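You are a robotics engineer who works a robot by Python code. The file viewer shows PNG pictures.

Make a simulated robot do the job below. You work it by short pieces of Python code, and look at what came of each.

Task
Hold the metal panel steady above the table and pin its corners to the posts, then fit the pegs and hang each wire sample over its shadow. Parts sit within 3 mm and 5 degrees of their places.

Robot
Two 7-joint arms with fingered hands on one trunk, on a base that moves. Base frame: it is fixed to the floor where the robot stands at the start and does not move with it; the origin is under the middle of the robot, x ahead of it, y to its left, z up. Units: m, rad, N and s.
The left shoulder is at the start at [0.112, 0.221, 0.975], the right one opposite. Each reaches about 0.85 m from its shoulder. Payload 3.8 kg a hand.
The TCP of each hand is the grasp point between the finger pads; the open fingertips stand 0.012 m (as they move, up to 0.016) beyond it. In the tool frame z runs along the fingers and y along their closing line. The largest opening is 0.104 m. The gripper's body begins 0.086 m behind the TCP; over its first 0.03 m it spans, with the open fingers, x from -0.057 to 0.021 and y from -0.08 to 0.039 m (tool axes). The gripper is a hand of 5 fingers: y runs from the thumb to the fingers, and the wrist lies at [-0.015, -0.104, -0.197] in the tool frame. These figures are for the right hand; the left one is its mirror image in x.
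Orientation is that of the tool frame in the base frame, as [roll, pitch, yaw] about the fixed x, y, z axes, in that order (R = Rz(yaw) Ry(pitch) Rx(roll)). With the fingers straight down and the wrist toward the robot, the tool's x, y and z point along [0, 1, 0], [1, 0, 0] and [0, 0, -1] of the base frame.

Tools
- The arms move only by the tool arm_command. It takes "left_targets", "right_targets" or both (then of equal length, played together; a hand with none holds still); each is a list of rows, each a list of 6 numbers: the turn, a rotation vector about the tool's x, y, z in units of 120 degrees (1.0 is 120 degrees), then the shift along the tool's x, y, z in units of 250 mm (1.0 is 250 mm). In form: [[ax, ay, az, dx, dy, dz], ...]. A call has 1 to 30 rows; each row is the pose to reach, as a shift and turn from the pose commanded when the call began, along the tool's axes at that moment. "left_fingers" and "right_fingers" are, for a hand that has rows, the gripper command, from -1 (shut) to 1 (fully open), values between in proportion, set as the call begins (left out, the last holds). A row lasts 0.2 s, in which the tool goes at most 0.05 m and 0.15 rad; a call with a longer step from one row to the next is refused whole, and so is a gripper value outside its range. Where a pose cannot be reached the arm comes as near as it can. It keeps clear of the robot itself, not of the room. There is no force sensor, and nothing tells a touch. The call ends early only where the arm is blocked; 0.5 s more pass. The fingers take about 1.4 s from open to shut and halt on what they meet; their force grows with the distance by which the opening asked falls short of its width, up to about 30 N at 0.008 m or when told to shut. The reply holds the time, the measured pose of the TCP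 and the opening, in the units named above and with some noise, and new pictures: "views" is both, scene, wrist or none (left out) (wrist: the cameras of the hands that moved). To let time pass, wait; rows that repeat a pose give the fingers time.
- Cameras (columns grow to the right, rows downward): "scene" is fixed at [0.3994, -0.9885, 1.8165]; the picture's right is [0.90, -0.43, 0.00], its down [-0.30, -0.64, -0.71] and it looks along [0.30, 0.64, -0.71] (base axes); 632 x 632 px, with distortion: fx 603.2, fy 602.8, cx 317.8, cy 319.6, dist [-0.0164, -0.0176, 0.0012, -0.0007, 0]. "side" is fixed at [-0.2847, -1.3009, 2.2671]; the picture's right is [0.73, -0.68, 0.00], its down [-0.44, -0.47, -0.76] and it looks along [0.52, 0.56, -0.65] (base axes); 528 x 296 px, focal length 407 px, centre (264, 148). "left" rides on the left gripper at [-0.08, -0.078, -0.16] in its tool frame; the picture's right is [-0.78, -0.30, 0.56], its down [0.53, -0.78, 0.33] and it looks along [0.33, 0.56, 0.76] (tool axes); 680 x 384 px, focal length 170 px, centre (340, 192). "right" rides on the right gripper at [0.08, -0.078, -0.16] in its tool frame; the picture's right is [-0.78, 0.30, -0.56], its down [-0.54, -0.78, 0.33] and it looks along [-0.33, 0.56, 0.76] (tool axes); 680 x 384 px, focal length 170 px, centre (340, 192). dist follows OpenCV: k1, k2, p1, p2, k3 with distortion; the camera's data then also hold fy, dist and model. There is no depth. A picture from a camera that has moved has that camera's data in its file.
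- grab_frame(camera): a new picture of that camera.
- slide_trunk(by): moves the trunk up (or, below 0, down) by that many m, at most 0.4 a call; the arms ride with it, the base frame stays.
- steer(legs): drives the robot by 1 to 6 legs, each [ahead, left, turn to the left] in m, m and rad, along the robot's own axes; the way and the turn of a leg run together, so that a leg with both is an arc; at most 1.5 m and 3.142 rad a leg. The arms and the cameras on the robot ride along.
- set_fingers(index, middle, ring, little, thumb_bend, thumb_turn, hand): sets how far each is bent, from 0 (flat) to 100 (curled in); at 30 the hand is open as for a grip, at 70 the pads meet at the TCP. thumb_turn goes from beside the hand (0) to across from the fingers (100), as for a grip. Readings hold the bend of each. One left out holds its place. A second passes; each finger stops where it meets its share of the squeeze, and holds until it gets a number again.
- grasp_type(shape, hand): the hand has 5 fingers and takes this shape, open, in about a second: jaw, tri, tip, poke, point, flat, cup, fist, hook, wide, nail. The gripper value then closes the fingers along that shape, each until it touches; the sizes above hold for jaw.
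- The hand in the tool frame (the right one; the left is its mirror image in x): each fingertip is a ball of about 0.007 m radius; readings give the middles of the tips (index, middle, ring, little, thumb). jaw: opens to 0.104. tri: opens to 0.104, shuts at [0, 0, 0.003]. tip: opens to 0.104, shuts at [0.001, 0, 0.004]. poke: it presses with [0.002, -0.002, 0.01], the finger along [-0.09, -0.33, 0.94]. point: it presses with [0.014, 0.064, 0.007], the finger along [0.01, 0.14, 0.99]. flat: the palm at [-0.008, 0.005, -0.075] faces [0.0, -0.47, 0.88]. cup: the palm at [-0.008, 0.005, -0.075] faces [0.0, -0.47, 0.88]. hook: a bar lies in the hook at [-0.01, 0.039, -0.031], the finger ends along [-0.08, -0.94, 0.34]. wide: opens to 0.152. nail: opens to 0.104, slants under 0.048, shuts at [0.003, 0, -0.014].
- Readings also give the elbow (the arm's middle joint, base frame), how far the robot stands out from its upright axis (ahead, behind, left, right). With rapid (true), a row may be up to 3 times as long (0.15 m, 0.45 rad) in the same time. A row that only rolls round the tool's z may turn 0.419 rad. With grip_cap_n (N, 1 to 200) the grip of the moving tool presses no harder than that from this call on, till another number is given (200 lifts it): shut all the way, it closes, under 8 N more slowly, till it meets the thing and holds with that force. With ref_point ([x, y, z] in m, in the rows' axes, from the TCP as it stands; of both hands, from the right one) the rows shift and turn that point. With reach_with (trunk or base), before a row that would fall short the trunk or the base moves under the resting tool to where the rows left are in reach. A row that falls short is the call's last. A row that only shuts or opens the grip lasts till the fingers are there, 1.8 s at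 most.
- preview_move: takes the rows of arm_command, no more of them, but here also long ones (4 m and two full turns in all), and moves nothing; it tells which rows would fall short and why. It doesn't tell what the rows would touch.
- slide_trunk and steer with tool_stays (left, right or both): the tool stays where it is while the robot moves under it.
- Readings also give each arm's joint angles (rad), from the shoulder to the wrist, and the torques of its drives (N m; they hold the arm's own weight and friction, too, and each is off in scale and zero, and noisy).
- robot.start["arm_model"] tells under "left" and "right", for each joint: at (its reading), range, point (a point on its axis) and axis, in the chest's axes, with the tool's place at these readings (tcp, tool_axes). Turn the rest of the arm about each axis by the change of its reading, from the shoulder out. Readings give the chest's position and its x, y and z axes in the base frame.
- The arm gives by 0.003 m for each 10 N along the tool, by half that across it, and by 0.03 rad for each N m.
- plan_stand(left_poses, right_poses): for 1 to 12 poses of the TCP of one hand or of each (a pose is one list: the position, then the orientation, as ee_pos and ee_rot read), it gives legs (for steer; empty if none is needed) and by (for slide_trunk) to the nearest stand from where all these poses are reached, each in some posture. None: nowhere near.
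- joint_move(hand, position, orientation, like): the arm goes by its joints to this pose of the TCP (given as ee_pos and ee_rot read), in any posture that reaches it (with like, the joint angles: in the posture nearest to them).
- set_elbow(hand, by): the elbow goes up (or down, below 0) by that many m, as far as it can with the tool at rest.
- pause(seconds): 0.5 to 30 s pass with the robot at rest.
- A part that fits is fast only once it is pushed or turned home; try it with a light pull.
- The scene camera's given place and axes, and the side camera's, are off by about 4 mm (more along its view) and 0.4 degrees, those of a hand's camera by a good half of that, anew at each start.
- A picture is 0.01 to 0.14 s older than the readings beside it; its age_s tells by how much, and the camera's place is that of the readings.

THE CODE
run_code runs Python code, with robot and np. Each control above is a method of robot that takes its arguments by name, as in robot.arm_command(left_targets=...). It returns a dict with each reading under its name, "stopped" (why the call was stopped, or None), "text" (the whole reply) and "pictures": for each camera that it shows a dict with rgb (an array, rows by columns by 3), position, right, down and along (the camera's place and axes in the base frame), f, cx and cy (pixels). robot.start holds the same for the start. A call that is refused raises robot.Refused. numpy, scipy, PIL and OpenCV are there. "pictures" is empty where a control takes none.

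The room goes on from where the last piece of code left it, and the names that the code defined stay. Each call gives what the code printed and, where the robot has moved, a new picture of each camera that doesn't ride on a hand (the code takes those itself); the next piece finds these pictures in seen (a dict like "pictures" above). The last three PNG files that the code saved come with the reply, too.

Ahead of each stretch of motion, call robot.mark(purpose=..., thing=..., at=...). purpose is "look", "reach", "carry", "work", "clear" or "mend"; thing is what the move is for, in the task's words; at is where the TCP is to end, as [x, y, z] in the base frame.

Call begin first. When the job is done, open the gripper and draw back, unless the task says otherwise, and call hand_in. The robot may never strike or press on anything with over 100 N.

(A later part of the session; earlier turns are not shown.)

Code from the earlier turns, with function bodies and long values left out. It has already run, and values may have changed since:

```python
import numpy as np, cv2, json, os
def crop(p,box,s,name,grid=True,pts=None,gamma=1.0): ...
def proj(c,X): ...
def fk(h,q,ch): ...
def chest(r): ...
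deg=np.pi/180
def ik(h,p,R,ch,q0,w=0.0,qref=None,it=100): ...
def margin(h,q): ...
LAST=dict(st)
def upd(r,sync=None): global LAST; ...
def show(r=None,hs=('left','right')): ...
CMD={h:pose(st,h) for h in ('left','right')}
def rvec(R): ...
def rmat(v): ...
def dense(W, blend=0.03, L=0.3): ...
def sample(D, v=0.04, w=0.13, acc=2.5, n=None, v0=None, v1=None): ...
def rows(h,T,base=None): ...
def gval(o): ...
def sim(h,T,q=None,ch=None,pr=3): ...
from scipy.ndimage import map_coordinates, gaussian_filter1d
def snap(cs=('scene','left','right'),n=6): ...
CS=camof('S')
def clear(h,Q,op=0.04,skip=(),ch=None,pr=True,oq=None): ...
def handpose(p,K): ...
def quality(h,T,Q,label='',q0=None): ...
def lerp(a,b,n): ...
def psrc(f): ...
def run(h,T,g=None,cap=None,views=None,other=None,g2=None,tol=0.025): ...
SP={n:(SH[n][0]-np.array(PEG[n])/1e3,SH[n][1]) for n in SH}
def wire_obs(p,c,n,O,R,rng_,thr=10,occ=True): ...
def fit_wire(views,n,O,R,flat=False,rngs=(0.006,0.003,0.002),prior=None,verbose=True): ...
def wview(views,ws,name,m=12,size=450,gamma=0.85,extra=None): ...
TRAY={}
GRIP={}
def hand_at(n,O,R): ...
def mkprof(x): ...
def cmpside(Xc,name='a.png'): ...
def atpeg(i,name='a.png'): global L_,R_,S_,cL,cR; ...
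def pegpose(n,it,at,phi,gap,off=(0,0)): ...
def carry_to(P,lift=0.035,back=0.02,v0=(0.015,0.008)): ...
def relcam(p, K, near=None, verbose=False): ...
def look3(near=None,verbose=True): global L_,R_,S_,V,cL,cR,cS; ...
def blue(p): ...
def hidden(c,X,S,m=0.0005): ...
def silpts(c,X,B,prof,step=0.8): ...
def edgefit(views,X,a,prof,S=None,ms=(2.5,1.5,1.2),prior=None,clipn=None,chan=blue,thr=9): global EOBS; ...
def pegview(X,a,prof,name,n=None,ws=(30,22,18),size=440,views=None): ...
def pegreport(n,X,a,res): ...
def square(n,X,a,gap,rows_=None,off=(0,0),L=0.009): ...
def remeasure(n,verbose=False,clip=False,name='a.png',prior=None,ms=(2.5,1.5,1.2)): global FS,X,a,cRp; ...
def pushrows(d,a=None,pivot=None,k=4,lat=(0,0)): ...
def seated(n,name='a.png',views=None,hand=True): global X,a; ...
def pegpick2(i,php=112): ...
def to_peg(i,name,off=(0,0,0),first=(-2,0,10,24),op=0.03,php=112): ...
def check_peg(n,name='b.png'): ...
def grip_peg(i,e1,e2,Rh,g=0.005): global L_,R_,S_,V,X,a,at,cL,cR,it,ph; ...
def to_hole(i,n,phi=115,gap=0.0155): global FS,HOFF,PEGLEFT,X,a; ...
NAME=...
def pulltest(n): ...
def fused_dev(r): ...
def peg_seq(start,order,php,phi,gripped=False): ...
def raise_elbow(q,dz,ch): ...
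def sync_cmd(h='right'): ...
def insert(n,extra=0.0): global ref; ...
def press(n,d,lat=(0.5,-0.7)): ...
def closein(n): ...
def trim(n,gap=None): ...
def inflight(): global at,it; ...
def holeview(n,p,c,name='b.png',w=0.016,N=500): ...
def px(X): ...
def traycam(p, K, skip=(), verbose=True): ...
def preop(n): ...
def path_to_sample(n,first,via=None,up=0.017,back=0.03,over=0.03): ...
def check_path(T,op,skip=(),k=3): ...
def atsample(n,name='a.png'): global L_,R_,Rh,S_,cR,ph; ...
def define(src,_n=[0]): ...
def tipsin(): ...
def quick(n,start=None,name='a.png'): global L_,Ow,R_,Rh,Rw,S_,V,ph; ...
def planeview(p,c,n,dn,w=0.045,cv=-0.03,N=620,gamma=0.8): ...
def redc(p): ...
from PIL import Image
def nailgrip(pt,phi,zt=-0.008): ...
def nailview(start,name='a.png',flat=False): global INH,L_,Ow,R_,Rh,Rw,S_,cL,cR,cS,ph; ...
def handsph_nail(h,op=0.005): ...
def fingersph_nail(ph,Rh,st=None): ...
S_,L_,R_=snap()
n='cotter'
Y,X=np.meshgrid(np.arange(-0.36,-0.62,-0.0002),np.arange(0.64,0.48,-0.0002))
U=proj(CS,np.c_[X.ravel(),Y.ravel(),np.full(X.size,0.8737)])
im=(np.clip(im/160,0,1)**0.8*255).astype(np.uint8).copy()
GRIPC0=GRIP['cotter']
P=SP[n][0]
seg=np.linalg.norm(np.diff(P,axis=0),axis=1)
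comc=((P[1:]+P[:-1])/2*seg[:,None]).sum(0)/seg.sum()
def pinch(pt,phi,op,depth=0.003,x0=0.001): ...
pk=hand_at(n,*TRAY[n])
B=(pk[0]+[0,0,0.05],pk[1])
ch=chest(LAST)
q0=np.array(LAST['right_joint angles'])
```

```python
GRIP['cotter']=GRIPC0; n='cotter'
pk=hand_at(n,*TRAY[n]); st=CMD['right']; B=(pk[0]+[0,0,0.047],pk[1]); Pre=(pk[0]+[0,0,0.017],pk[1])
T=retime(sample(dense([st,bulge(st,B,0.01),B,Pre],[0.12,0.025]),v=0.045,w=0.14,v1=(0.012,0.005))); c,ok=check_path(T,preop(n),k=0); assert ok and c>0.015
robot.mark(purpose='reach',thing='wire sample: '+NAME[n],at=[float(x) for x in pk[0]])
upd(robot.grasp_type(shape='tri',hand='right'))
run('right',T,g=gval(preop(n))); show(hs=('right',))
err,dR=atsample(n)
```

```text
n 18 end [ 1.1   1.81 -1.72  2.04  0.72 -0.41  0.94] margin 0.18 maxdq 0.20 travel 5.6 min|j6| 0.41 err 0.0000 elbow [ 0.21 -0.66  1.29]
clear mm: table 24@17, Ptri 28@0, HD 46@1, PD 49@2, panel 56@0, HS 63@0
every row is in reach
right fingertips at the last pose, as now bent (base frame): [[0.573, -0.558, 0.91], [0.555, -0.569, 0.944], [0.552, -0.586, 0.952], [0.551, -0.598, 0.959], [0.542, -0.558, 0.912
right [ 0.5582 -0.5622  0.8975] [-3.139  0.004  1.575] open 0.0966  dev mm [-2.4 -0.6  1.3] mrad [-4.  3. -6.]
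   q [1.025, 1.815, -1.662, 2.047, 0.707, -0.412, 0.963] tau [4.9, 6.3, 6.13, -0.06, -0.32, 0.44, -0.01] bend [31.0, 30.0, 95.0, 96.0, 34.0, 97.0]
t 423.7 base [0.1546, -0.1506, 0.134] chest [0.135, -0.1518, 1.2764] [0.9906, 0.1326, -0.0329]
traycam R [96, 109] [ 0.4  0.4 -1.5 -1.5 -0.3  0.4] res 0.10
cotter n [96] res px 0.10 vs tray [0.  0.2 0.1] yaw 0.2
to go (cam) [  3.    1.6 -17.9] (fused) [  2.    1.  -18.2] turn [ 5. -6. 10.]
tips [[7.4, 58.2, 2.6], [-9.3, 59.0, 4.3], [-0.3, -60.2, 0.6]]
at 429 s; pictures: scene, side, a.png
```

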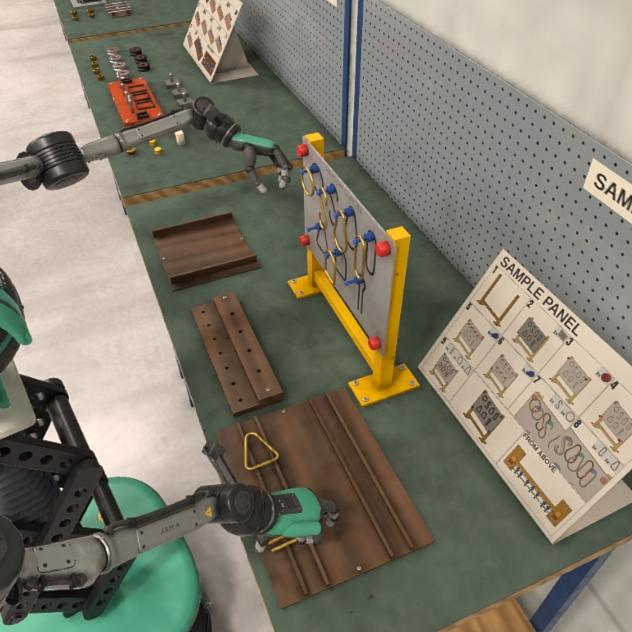

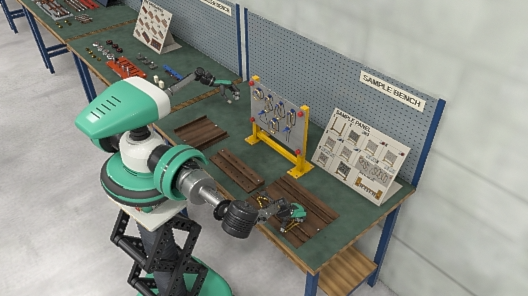

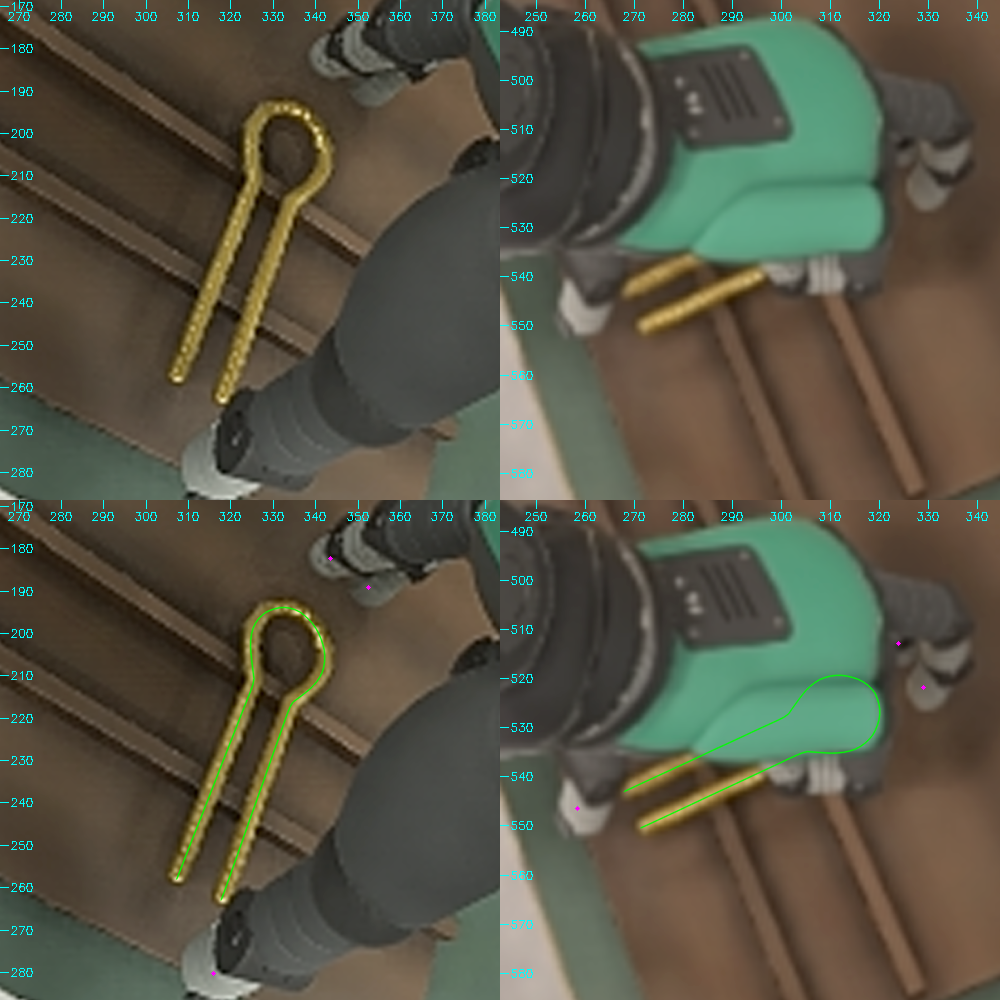

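```python
descend(n,err,rmat(np.array([0,-1*deg,0]))@dR,dz=-0.0011)
S_,L_,R_=snap(); cR=traycam(R_,'R'); ph,Rh=handpose(R_,'R'); O,R=TRAY[n]
print('tips in sample',np.round((ph+np.array(LAST['right_fingertips'])[[0,1,4]]@Rh.T-O)@R*1e3,1).tolist())
```

```text
F [ 0.1 -0.5  0. ] 0.0966 [31.0, 30.0, 95.0, 96.0, 34.0, 97.0]
traycam R [94, 109] [ 0.2  1.5 -1.6 -1.4 -0.9 -0.4] res 0.10
tips in sample [[-7.8, 17.9, -0.1], [8.9, 18.9, -1.7], [0.7, -100.5, -0.5]]
at 437 s; pictures: scene, side
```

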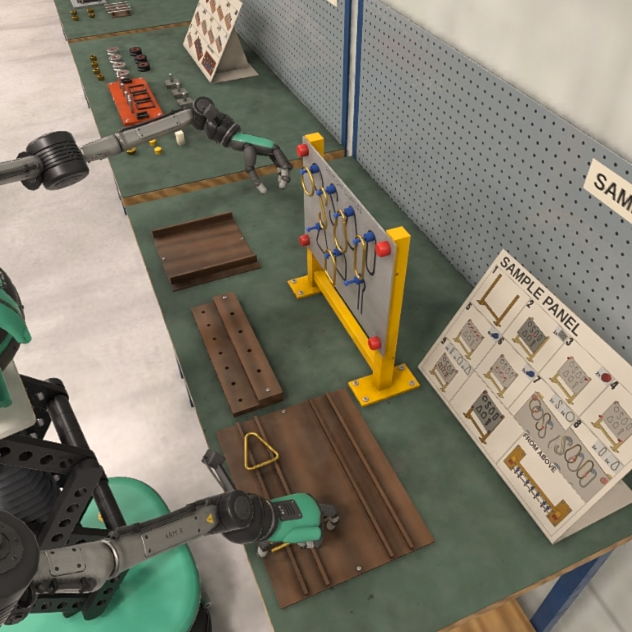

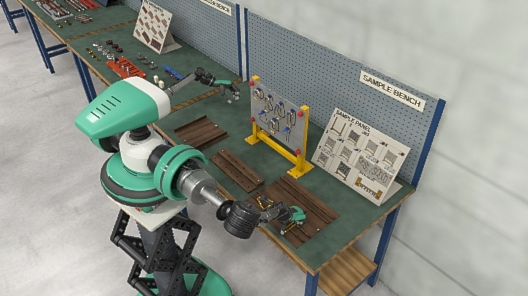

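```python
close_on(n,cap=8)
```

```text
right [ 0.5613 -0.5613  0.8779] [3.118 0.    1.591] open 0.086  dev mm [-2.1 -1.2  0.9] mrad [-4. -1. -1.]
   q [1.056, 1.772, -1.747, 2.007, 0.532, -0.365, 1.108] tau [4.23, 6.55, 6.12, 0.28, -0.2, 0.28, -0.08] bend [37.0, 38.0, 98.0, 99.0, 37.0, 98.0]
t 440.4 base [0.1546, -0.1506, 0.134] chest [0.1352, -0.1518, 1.2764] [0.9906, 0.1327, -0.033]
tips [[9.1, 49.2, 3.6], [-9.1, 48.2, 4.4], [0.4, -48.7, 4.4]]
traycam R [109] [ 0.5  1.4  0.2 -1.2 -1.  -0.5] res 0.10
cotter n [92, 14] res px 0.07 vs tray [ 1.9 -0.6 -2.1] turn deg [-3.4  1.5  0.3]
tips in sample [[-10.2, 7.5, 1.5], [8.0, 6.6, -0.4], [-1.3, -90.2, -4.5]] dist [6.1 4.2 9.1]
at 440 s; pictures: scene, side, a.png
```

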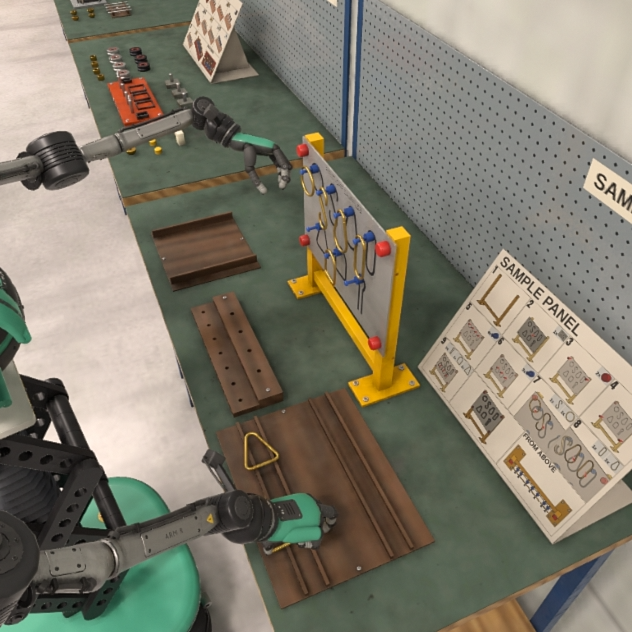

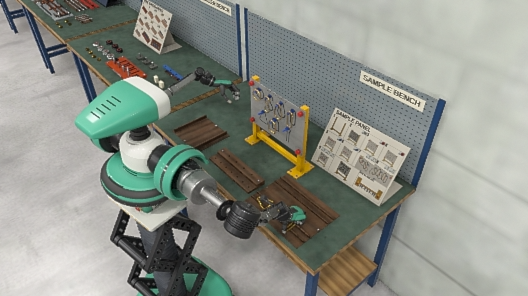

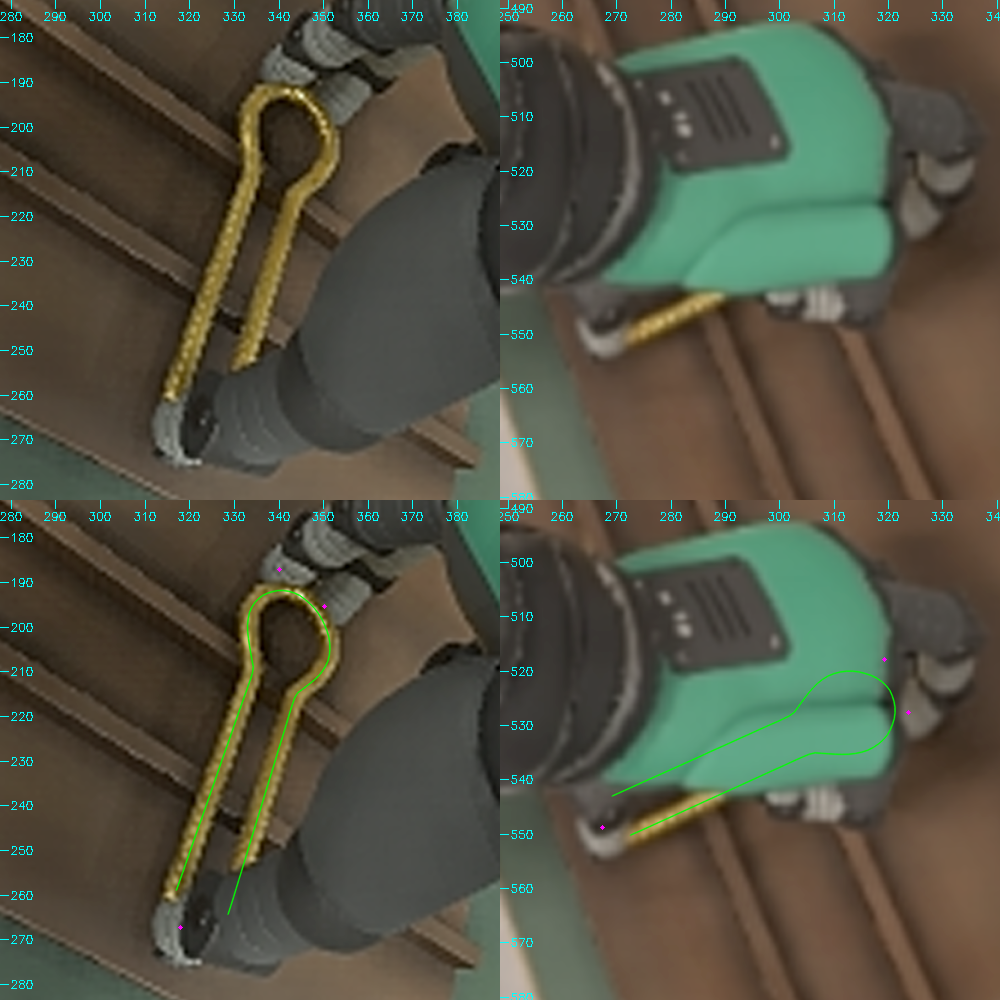

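```python
lift(n); show(hs=('right',))
```

```text
[[9.1, 49.2, 3.6], [-9.1, 48.2, 4.4], [0.4, -48.7, 4.4]]
cotter n [92] res px 0.07 in hand [-1.1 41.5  4.1] moved [-0.  -0.1 -0. ] turned [ 0.6 -1.8  0.2] vs plan [ 3.4 -5.1  0.4]
right [ 0.5628 -0.5604  0.9052] [3.118 0.    1.591] open 0.0857  dev mm [-0.6 -0.3  1.2] mrad [-4. -1. -1.]
   q [1.075, 1.834, -1.693, 2.063, 0.703, -0.401, 0.946] tau [3.71, 5.8, 6.19, -0.09, -0.34, 0.52, 0.0] bend [37.0, 38.0, 100.0, 100.0, 37.0, 98.0]
t 441.5 base [0.1546, -0.1506, 0.134] chest [0.1347, -0.1513, 1.2753] [0.9906, 0.1327, -0.0337]
at 441 s; pictures: scene, side, a.png
```

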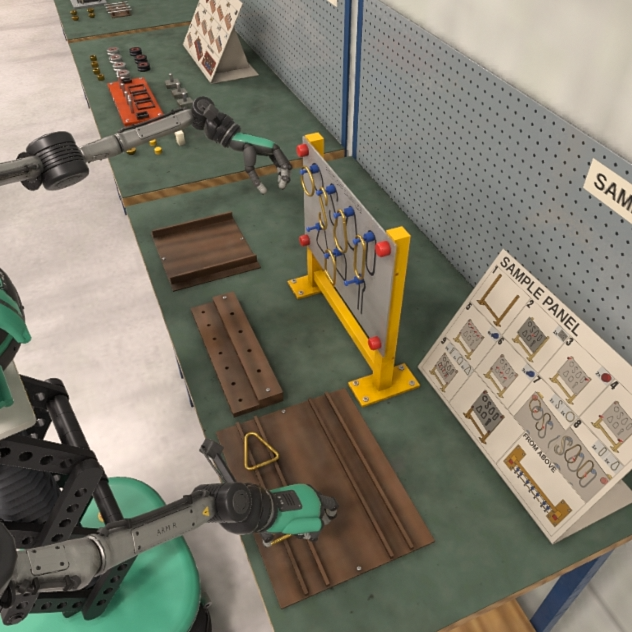

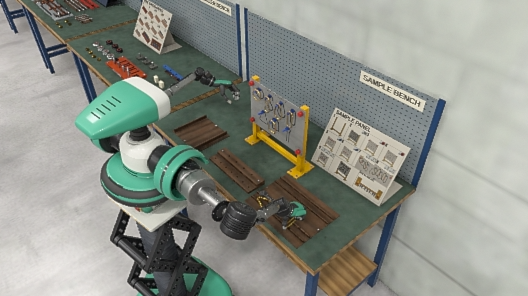

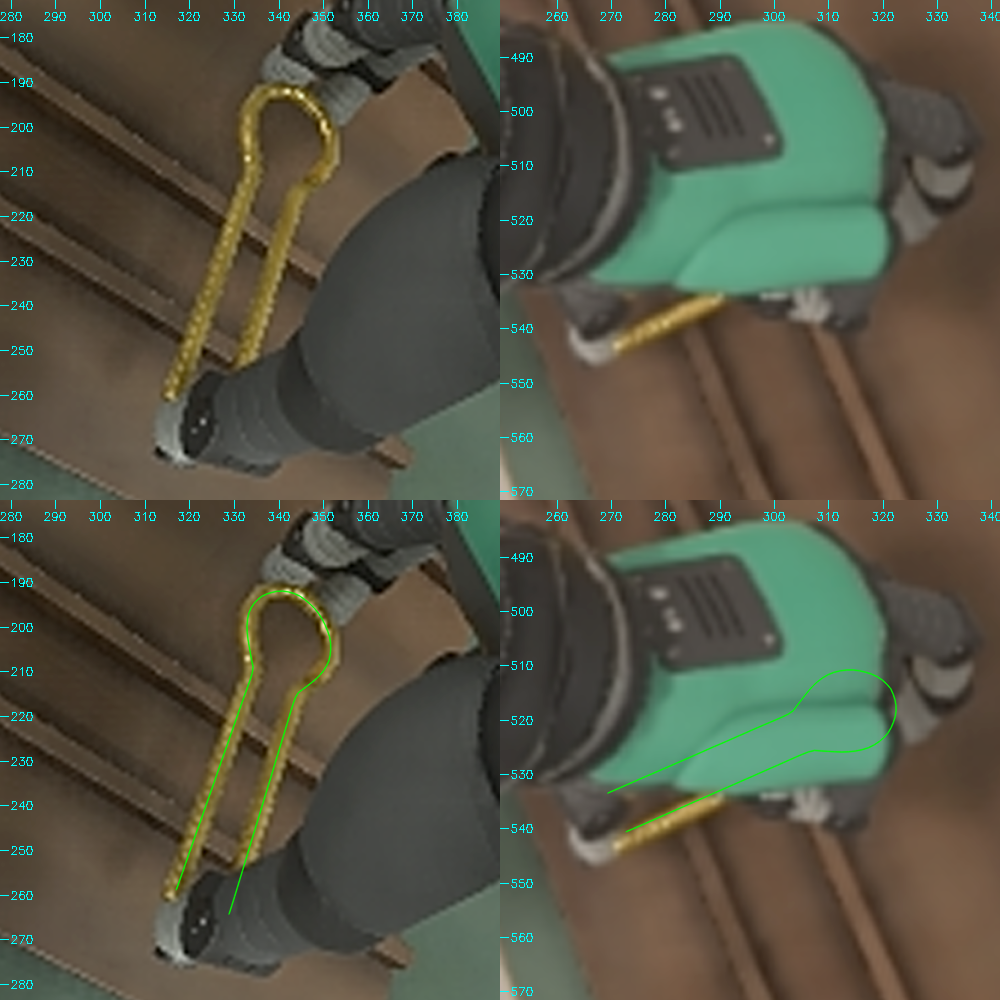

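```python
SPC0=SP['cotter']; print(len(SPC0),[type(x) for x in SPC0]); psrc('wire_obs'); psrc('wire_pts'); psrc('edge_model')
def spread(a):
    P=SPC0[0].copy(); c=np.array([0,0.0047]); 
    # each half turns about the top of the eye, the turn spread over the eye
    s=np.r_[0,np.cumsum(np.linalg.norm(np.diff(P,axis=0),axis=1))]; m=s[-1]/2; i0=np.argmin(abs(s-m)); D=np.diff(P,axis=0); sm=(s[1:]+s[:-1])/2
    ang=a*np.clip((m-sm)/0.035,-1,1); D2=np.c_[D[:,0]*np.cos(ang)-D[:,1]*np.sin(ang),D[:,0]*np.sin(ang)+D[:,1]*np.cos(ang)]
    Q=np.r_[[[0,0]],np.cumsum(D2,axis=0)]; return Q-Q[i0]+P[i0]
for a in (0,0.5,1,1.5,2,2.5,3):
    SP['cotter']=(spread(a*deg),)+tuple(SPC0[1:]); print(a,'ends',np.round(SP['cotter'][0][[0,-1],0]*1e3,1),end=' ')
    O1,R1=fit_wire([(R_,cR,1),(S_,CS,0.6)],n,ph+Rh@GRIP[n][1].T@-GRIP[n][0],Rh@GRIP[n][1].T,rngs=(0.005,0.003,0.002))
    tips=ph+np.array(LAST['right_fingertips'])[[0,1,4]]@Rh.T; print(np.round((tips-O1)@R1*1e3,1).tolist(),np.round(rvec(Rh.T@R1@GRIP[n][1])/deg,1))
SP['cotter']=SPC0
crop(R_,np.array([295,175,375,285]),10,'a.png')
```

```text
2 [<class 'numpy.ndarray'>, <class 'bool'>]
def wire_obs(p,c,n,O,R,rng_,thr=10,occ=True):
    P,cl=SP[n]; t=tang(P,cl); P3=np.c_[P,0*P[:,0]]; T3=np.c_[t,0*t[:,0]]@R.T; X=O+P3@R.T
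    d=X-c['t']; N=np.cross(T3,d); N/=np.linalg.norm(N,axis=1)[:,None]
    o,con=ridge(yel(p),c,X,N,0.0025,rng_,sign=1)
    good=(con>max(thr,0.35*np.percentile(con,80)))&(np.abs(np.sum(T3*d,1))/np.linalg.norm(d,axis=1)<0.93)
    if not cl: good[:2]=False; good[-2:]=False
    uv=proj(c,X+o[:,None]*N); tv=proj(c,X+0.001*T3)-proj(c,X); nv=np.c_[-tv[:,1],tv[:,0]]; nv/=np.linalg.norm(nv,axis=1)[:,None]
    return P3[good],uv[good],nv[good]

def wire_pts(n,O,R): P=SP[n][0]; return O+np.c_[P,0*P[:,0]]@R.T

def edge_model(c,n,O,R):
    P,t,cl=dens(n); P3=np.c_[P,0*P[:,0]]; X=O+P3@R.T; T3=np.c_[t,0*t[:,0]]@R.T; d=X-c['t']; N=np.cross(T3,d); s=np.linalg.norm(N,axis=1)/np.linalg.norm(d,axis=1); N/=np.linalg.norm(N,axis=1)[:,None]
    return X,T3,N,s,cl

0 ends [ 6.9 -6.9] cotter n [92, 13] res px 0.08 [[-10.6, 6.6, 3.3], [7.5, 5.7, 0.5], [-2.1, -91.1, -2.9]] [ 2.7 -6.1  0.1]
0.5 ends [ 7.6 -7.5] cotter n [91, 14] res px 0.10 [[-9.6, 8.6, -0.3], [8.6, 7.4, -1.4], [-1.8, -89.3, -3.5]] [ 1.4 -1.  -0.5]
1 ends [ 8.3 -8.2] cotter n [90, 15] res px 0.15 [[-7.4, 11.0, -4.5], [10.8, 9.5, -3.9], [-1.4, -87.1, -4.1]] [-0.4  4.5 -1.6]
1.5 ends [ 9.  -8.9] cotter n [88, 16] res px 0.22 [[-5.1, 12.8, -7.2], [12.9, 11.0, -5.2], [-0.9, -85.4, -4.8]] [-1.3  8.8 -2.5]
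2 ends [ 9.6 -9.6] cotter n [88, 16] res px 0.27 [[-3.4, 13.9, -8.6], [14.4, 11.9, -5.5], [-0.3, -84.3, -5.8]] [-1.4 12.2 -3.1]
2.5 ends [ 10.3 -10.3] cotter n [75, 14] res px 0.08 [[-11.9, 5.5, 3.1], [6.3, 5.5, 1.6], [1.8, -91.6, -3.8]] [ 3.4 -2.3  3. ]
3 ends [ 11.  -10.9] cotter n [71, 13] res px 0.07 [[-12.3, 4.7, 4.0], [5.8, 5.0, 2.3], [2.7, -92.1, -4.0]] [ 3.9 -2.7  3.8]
at 441 s; pictures: a.png
```

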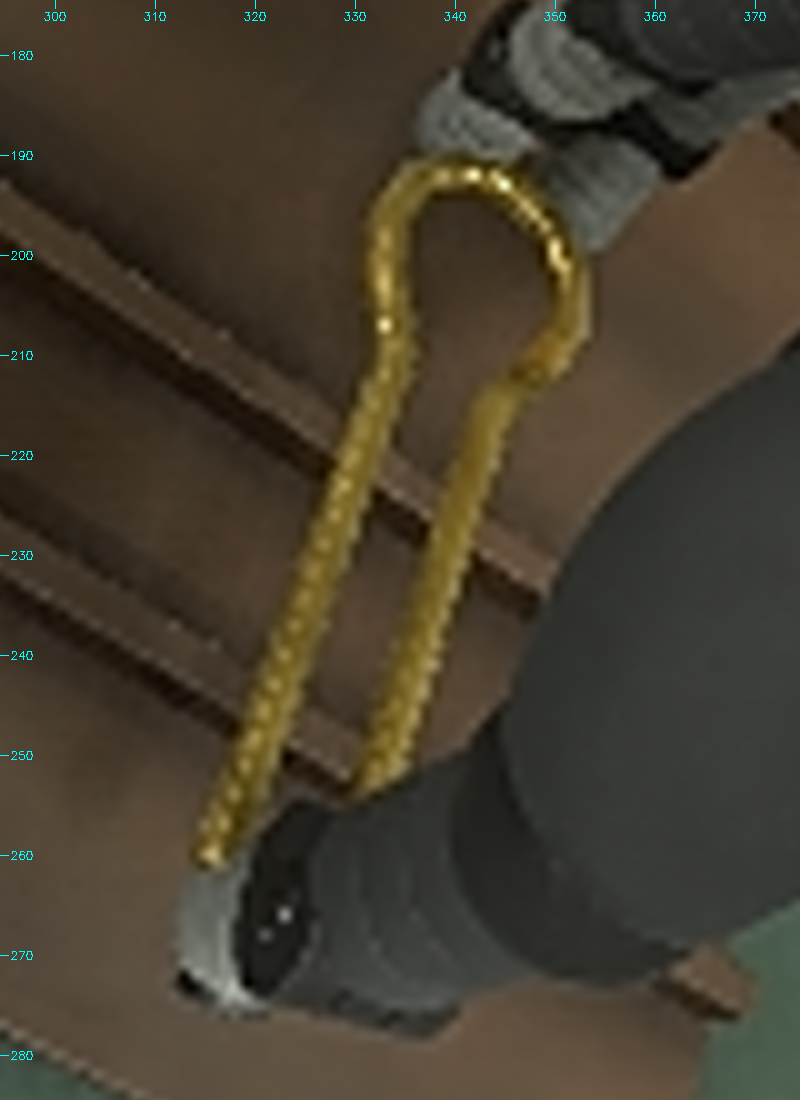

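```python
def legs(a,b,y0=-0.026):
    P=SPC0[0].copy(); m=P[:,1]<y0; d=(y0-P[:,1])
    P[m&(P[:,0]>0),0]+=a*d[m&(P[:,0]>0)]; P[m&(P[:,0]<0),0]-=b*d[m&(P[:,0]<0)]; return P
res=[]
for a in (0,1,2,3,4):
    SP['cotter']=(legs(a*deg/2,a*deg/2),False); print(a,'ends',np.round(SP['cotter'][0][[0,-1],0]*1e3,1),end=' ')
    O1,R1=fit_wire([(R_,cR,1),(S_,CS,0.6)],n,ph+Rh@GRIP[n][1].T@-GRIP[n][0],Rh@GRIP[n][1].T,rngs=(0.005,0.003,0.002))
    Q,U,N=wire_obs(R_,cR,n,O1,R1,0.003); r=np.sum((proj(cR,O1+Q@R1.T)-U)*N,1)
    tips=ph+np.array(LAST['right_fingertips'])[[0,1,4]]@Rh.T; print('rms %.2f'%np.sqrt(np.mean(r*r)),np.round((tips-O1)@R1*1e3,1).tolist(),np.round(rvec(Rh.T@R1@GRIP[n][1])/deg,1))
    if a in(0,2): wview([(R_,cR,1),(S_,CS,1)],[(n,O1,R1)],'ab'[a//2]+'.png',m=8,size=650,extra=tips); print(np.round(r,1))
SP['cotter']=SPC0
```

```text
0 ends [ 6.9 -6.9] cotter n [92, 13] res px 0.08 rms 0.13 [[-10.6, 6.6, 3.3], [7.5, 5.7, 0.5], [-2.1, -91.1, -2.9]] [ 2.7 -6.1  0.1]
[ 0.5  0.  -0.2 -0.2 -0.1 -0.1 -0.1 -0.1 -0.2 -0.2 -0.1 -0.1 -0.1 -0.  -0.  -0.  -0.1 -0.1 -0.1 -0.1 -0.1 -0.2 -0.2 -0.2 -0.4 -0.2 -0.1  0.   0.1  0.1  0.1
  0.1  0.1  0.1  0.1  0.1  0.   0.1  0.1  0.1  0.   0.  -0.1 -0.1 -0.1  0.   0.   0.  -0.  -0.1 -0.2 -0.1  0.   0.1  0.2  0.3  0.3  0.2  0.1  0.   0.  -0.
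 -0.1 -0.2 -0.1 -0.1 -0.1 -0.1 -0.1 -0.1 -0.1 -0.2 -0.2 -0.1 -0.  -0.  -0.  -0.  -0.  -0.  -0.  -0.1 -0.1 -0.1 -0.   0.  -0.   0.  -0.1 -0.  -0.  -0.2]
1 ends [ 7.4 -7.4] cotter n [92, 14] res px 0.08 rms 0.19 [[-9.9, 8.0, 1.0], [8.2, 6.9, -0.9], [-2.0, -89.9, -3.3]] [ 1.8 -3.1 -0.3]
2 ends [ 7.9 -7.9] cotter n [91, 14] res px 0.14 rms 0.24 [[-8.9, 9.6, -1.8], [9.3, 8.3, -2.6], [-1.8, -88.4, -3.6]] [ 0.6 -0.1 -1. ]
[ 1.3  0.6  0.3  0.3  0.3  0.3  0.2  0.2  0.1  0.1  0.1  0.1  0.1  0.1  0.1  0.1 -0.  -0.  -0.1 -0.1 -0.2 -0.2 -0.3 -0.2  0.1  0.2  0.3  0.3  0.2  0.1  0.
 -0.1 -0.2 -0.3 -0.4 -0.4 -0.2 -0.2 -0.2 -0.1 -0.  -0.  -0.   0.1  0.2  0.3  0.3  0.2  0.1  0.  -0.  -0.   0.  -0.   0.1  0.1  0.  -0.  -0.   0.  -0.  -0.
 -0.2 -0.2 -0.2 -0.2 -0.2 -0.2 -0.2 -0.2 -0.2 -0.1 -0.   0.   0.   0.   0.1  0.1  0.2  0.1  0.1  0.1  0.2  0.3  0.3  0.4  0.3  0.4  0.4  0.2 -0. ]
3 ends [ 8.4 -8.4] cotter n [90, 15] res px 0.19 rms 0.30 [[-7.6, 10.9, -4.1], [10.6, 9.4, -4.1], [-1.6, -87.2, -4.0]] [-0.3  2.4 -1.6]
4 ends [ 9.  -8.9] cotter n [89, 15] res px 0.25 rms 0.42 [[-6.0, 12.3, -6.4], [12.1, 10.6, -5.5], [-1.4, -85.9, -4.5]] [-1.2  5.1 -2.4]
at 441 s; pictures: a.png, b.png
```

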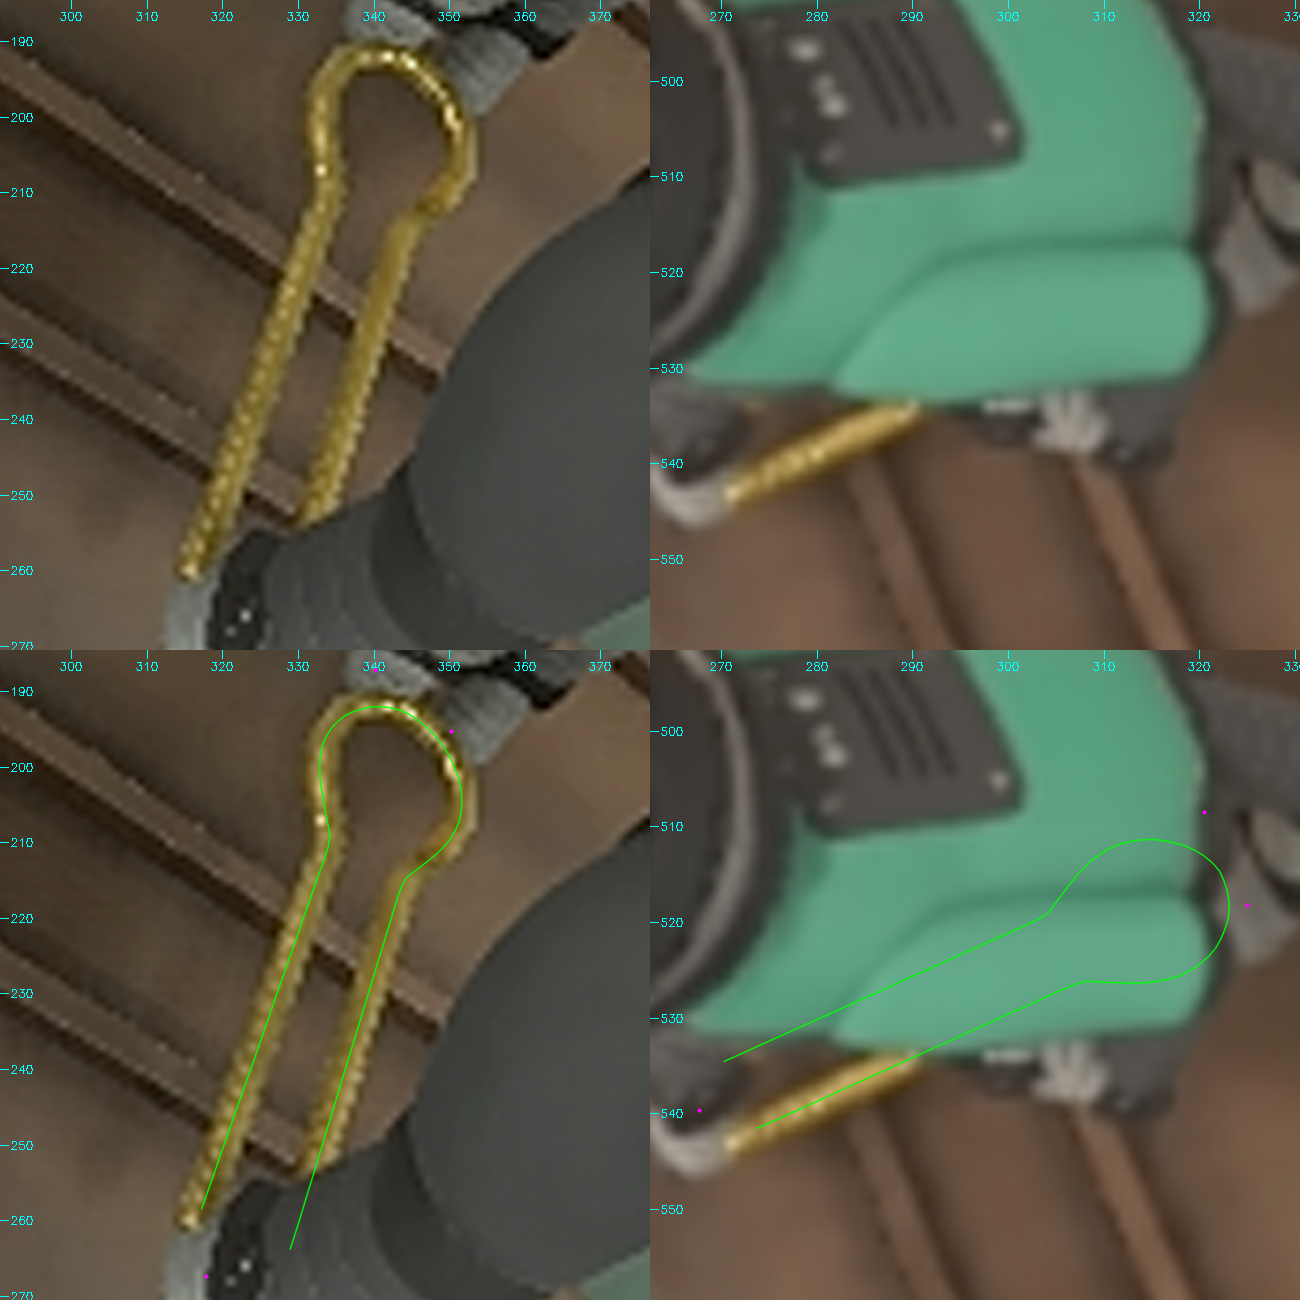

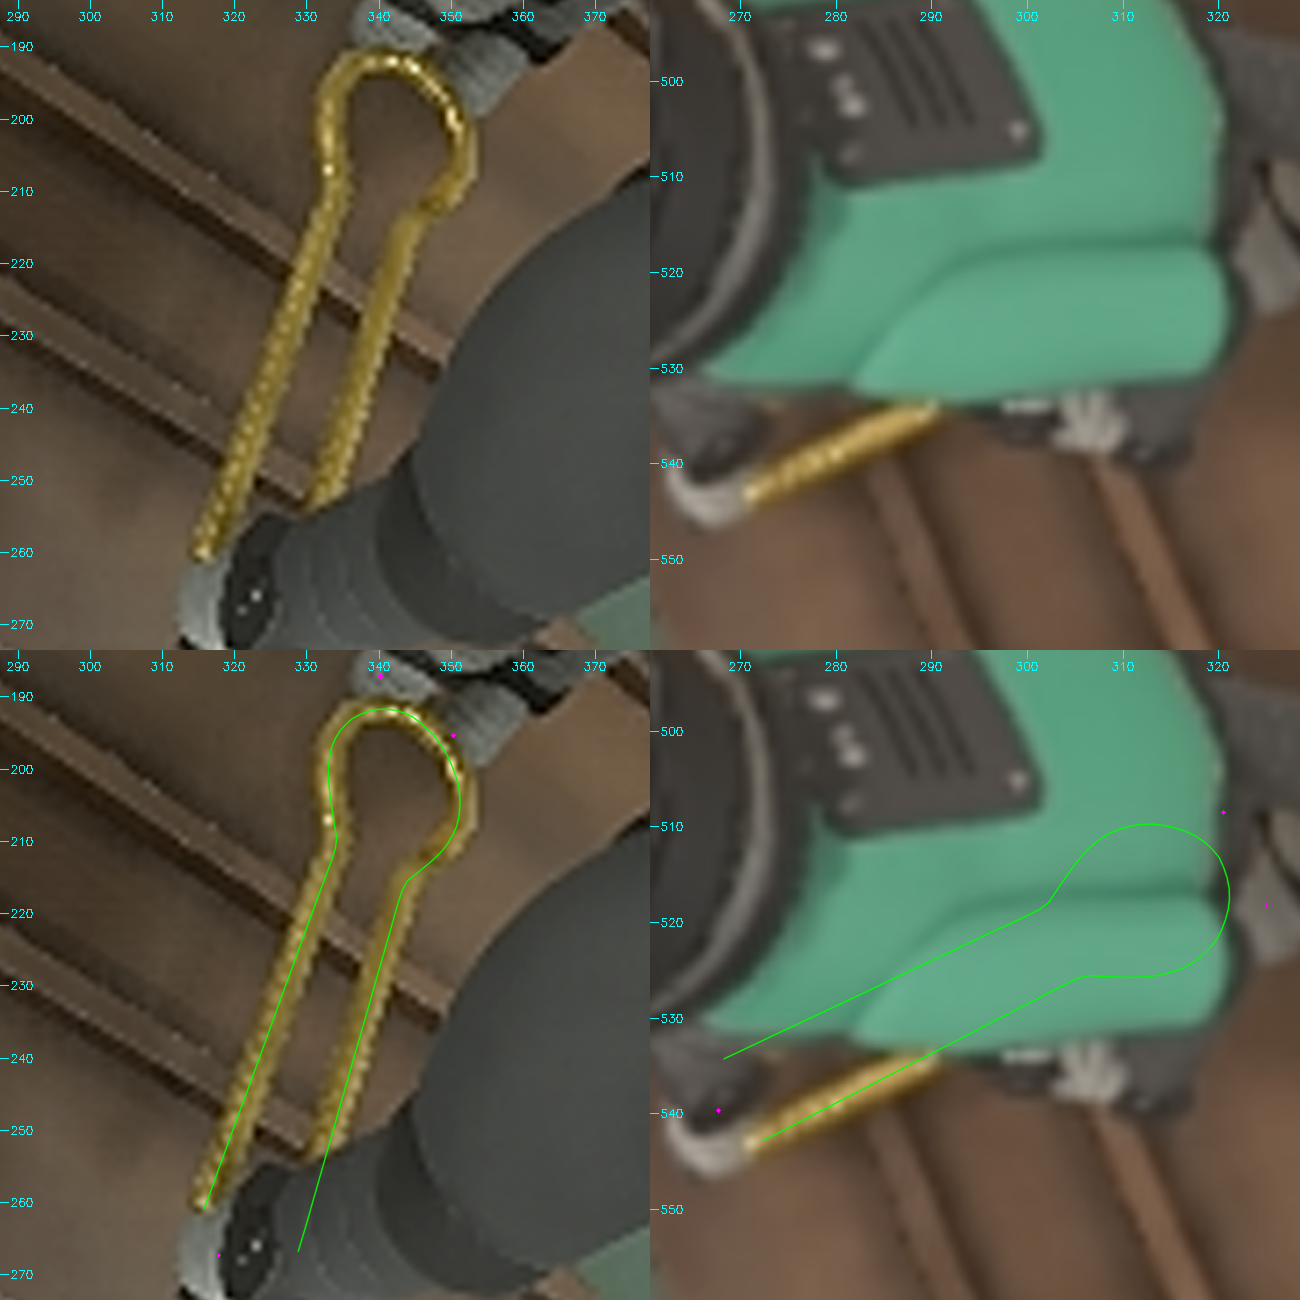

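```python
Rg=rmat(np.array([1.2,-1.5,0])*deg)@GRIP[n][1].T; INH=(np.array([-0.0005,0.0385,0.0025]),Rg)
t,w=carry(n,out=0.005)
```

```text
n 17 end [ 1.28  0.59 -2.1   1.41 -0.99 -1.73  2.39] margin 0.24 maxdq 0.24 travel 8.6 min|j6| 0.41 err 0.0000 elbow [ 0.46 -0.47  1.18]
clear mm: Pcotter 12@16, Hoval 17@16, Hpear 21@16, rack 21@16, rack2 35@14, panel 37@16
every row is in reach
right fingertips at the last pose, as now bent (base frame): [[0.788, -0.248, 1.111], [0.787, -0.266, 1.11], [0.719, -0.281, 1.056], [0.714, -0.293, 1.055], [0.789, -0.258, 1.013
wire clear mm: Pcotter 12@16, Hoval 29@16, Hpear 33@16, panel 45@16, table 48@0
right [ 0.7842 -0.2574  1.0628] [ 1.552 -0.001  1.556] open 0.0856  dev mm [-0.9 -0.1  0.1] mrad [ 1.  2. -1.]
   q [1.19, 0.621, -1.974, 1.412, -1.077, -1.681, 2.353] tau [15.3, 2.01, 5.97, 0.42, -0.62, -0.73, -0.09] bend [38.0, 38.0, 100.0, 100.0, 37.0, 98.0]
t 445.2 base [0.1546, -0.1506, 0.134] chest [0.1358, -0.1505, 1.2782] [0.9906, 0.1327, -0.0326]
[[9.1, 49.2, 3.6], [-9.1, 48.2, 4.4], [0.4, -48.7, 4.4]]
cotter n [79, 122, 27] res 0.13 bias [-0.09 -0.02  0.21] sd twist 1.0 hand offset [ 1.1 -2.7 -0.1] in hand [-0.7 40.5  2.6] turned [-0.3  0.1 -0.3]
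top wire vs rest (u,v,n) [-0.7  9.4 26. ] turn deg [ 0.2 -0.1  0.3]
at 445 s; pictures: scene, side, a.png
```

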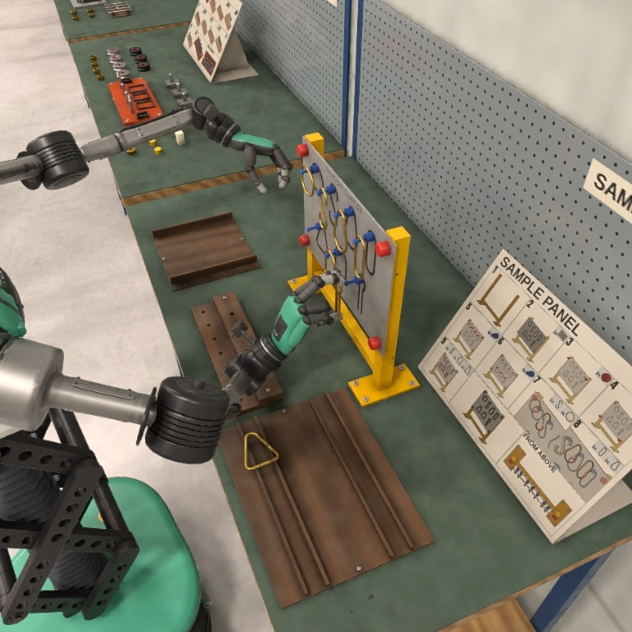

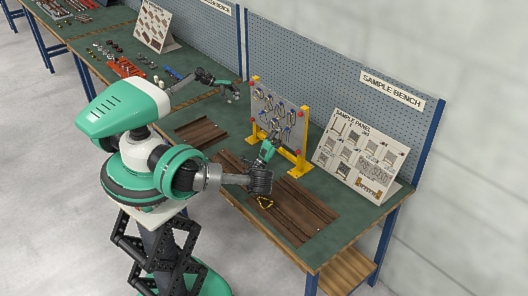

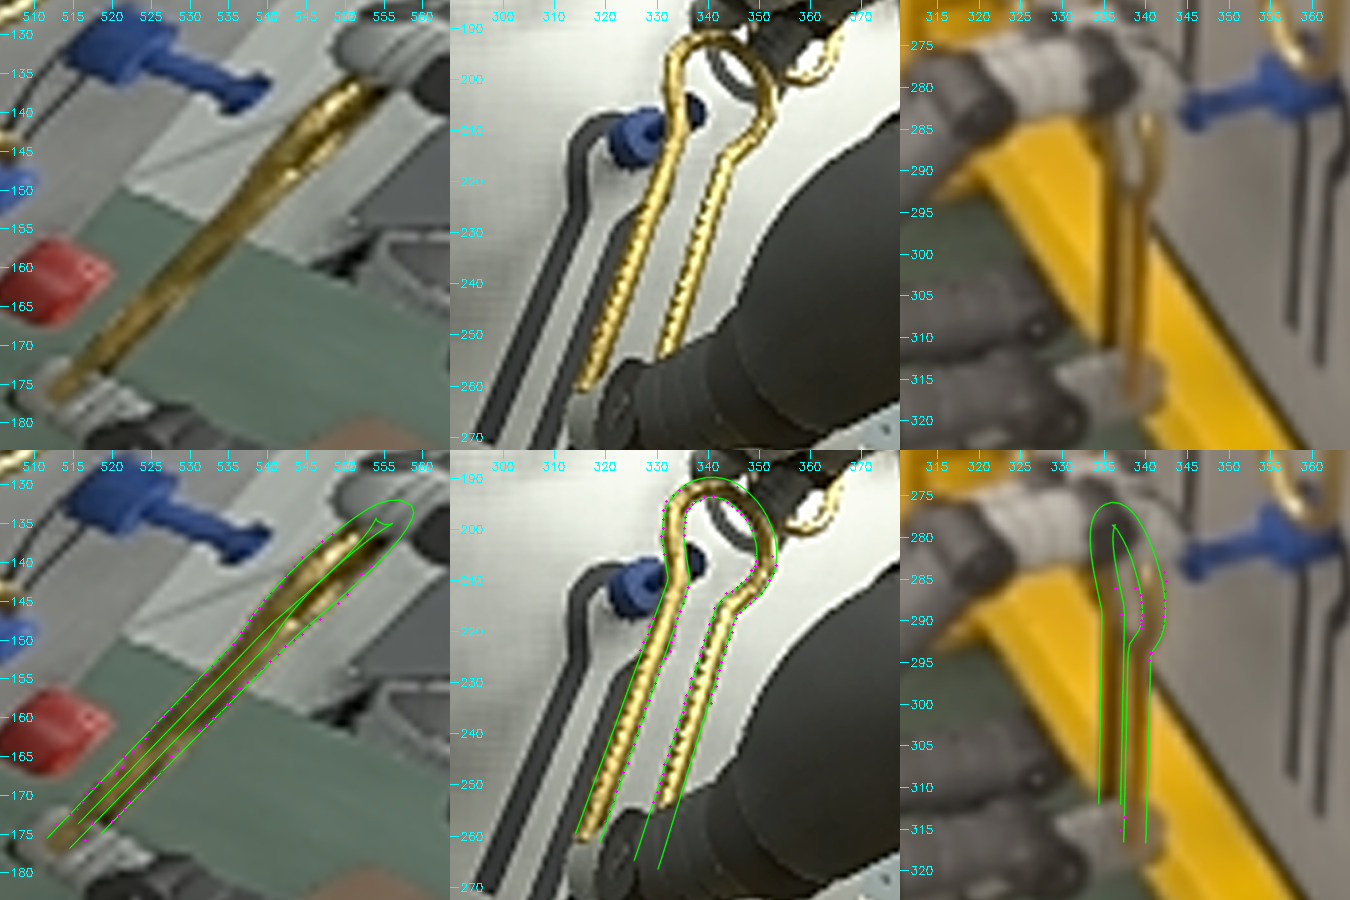

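```python
YAW=0.3; hook_on(n,dv=0.5,du=-0.1,hi=6.5)
show(hs=('right',)); print(np.round(np.array(LAST['right_fingertips'])[[0,1,4]]*1e3,1).tolist()); t,w=atpanel(n)
```

```text
top wire vs rest (u,v,n) [-0.7  9.4 26. ] turn deg [ 0.2 -0.1  0.3]
right [ 0.8104 -0.2592  1.054 ] [ 1.555 -0.001  1.553] open 0.0856  dev mm [-0.5 -0.4  0.2] mrad [ -4.   2. -10.]
   q [1.169, 0.564, -1.95, 1.267, -1.068, -1.628, 2.421] tau [15.45, 1.91, 5.73, 0.16, -0.61, -0.81, -0.09] bend [38.0, 38.0, 100.0, 100.0, 37.0, 98.0]
t 446.7 base [0.1546, -0.1506, 0.134] chest [0.1357, -0.1507, 1.2782] [0.9906, 0.1327, -0.0325]
[[9.1, 49.2, 3.6], [-9.1, 48.2, 4.4], [0.4, -48.7, 4.4]]
cotter n [54, 104, 45] res 0.12 bias [-0.1  -0.02  0.2 ] sd twist 1.3 hand offset [ 2.1 -2.2 -0.4] in hand [-0.3 40.3  2.1] turned [-0.  -2.  -0.1]
top wire vs rest (u,v,n) [0.3 0.8 0.4] turn deg [ 0.3 -2.   0.4]
at 447 s; pictures: scene, side, a.png
```

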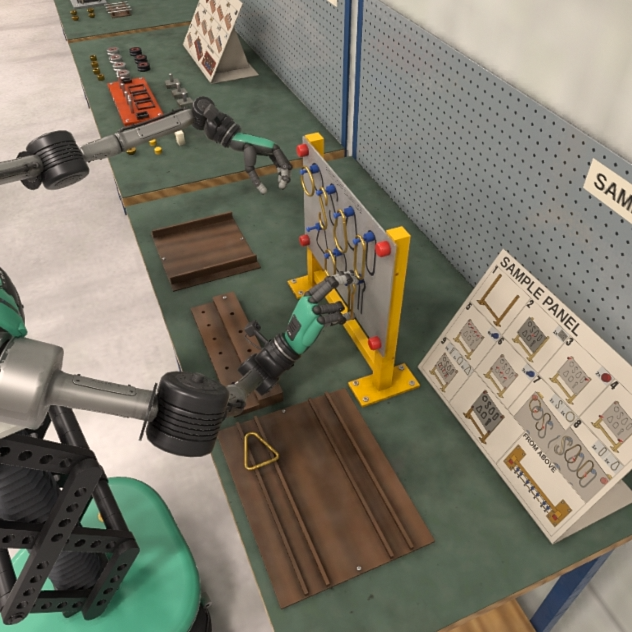

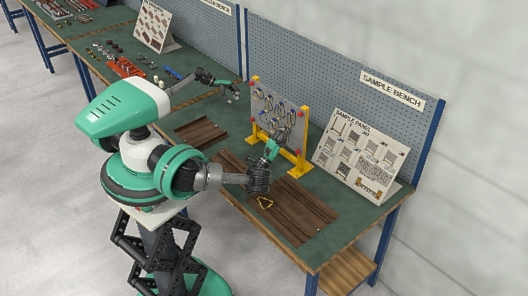

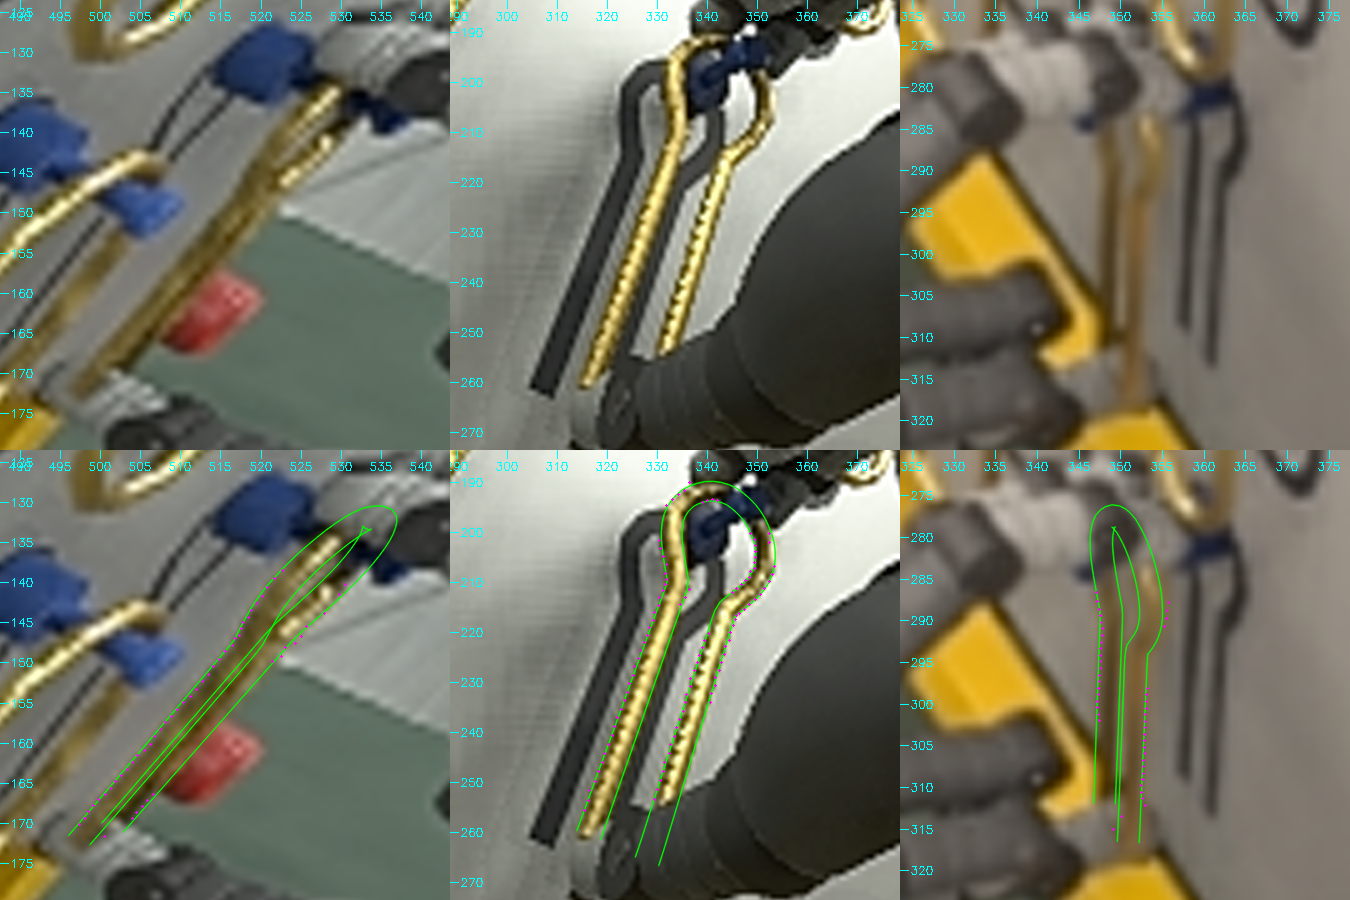

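```python
YAW=0.0; run('right',[moved(n,0.0,-0.1,0.0,0.55)])
show(hs=('right',)); t,w=atpanel(n)
```

```text
right [ 0.8103 -0.2581  1.0545] [ 1.559 -0.006  1.575] open 0.0865  dev mm [-0.9  0.3  1.6] mrad [-3.  3. -8.]
   q [1.173, 0.574, -1.953, 1.278, -1.073, -1.616, 2.436] tau [15.26, 1.73, 5.15, -0.12, -0.56, -0.51, -0.06] bend [37.0, 38.0, 100.0, 100.0, 37.0, 98.0]
t 447.1 base [0.1546, -0.1506, 0.134] chest [0.1355, -0.1507, 1.2782] [0.9906, 0.1326, -0.0323]
cotter n [55, 96, 58] res 0.12 bias [-0.1  -0.02  0.2 ] sd twist 1.2 hand offset [ 1.6 -1.5  0. ] in hand [-0.8 40.1  2.5] turned [0.4 1.9 0.5]
top wire vs rest (u,v,n) [ 0.1  0.4 -0.2] turn deg [-0.5  0.9 -0.3]
at 447 s; pictures: scene, side, a.png
```

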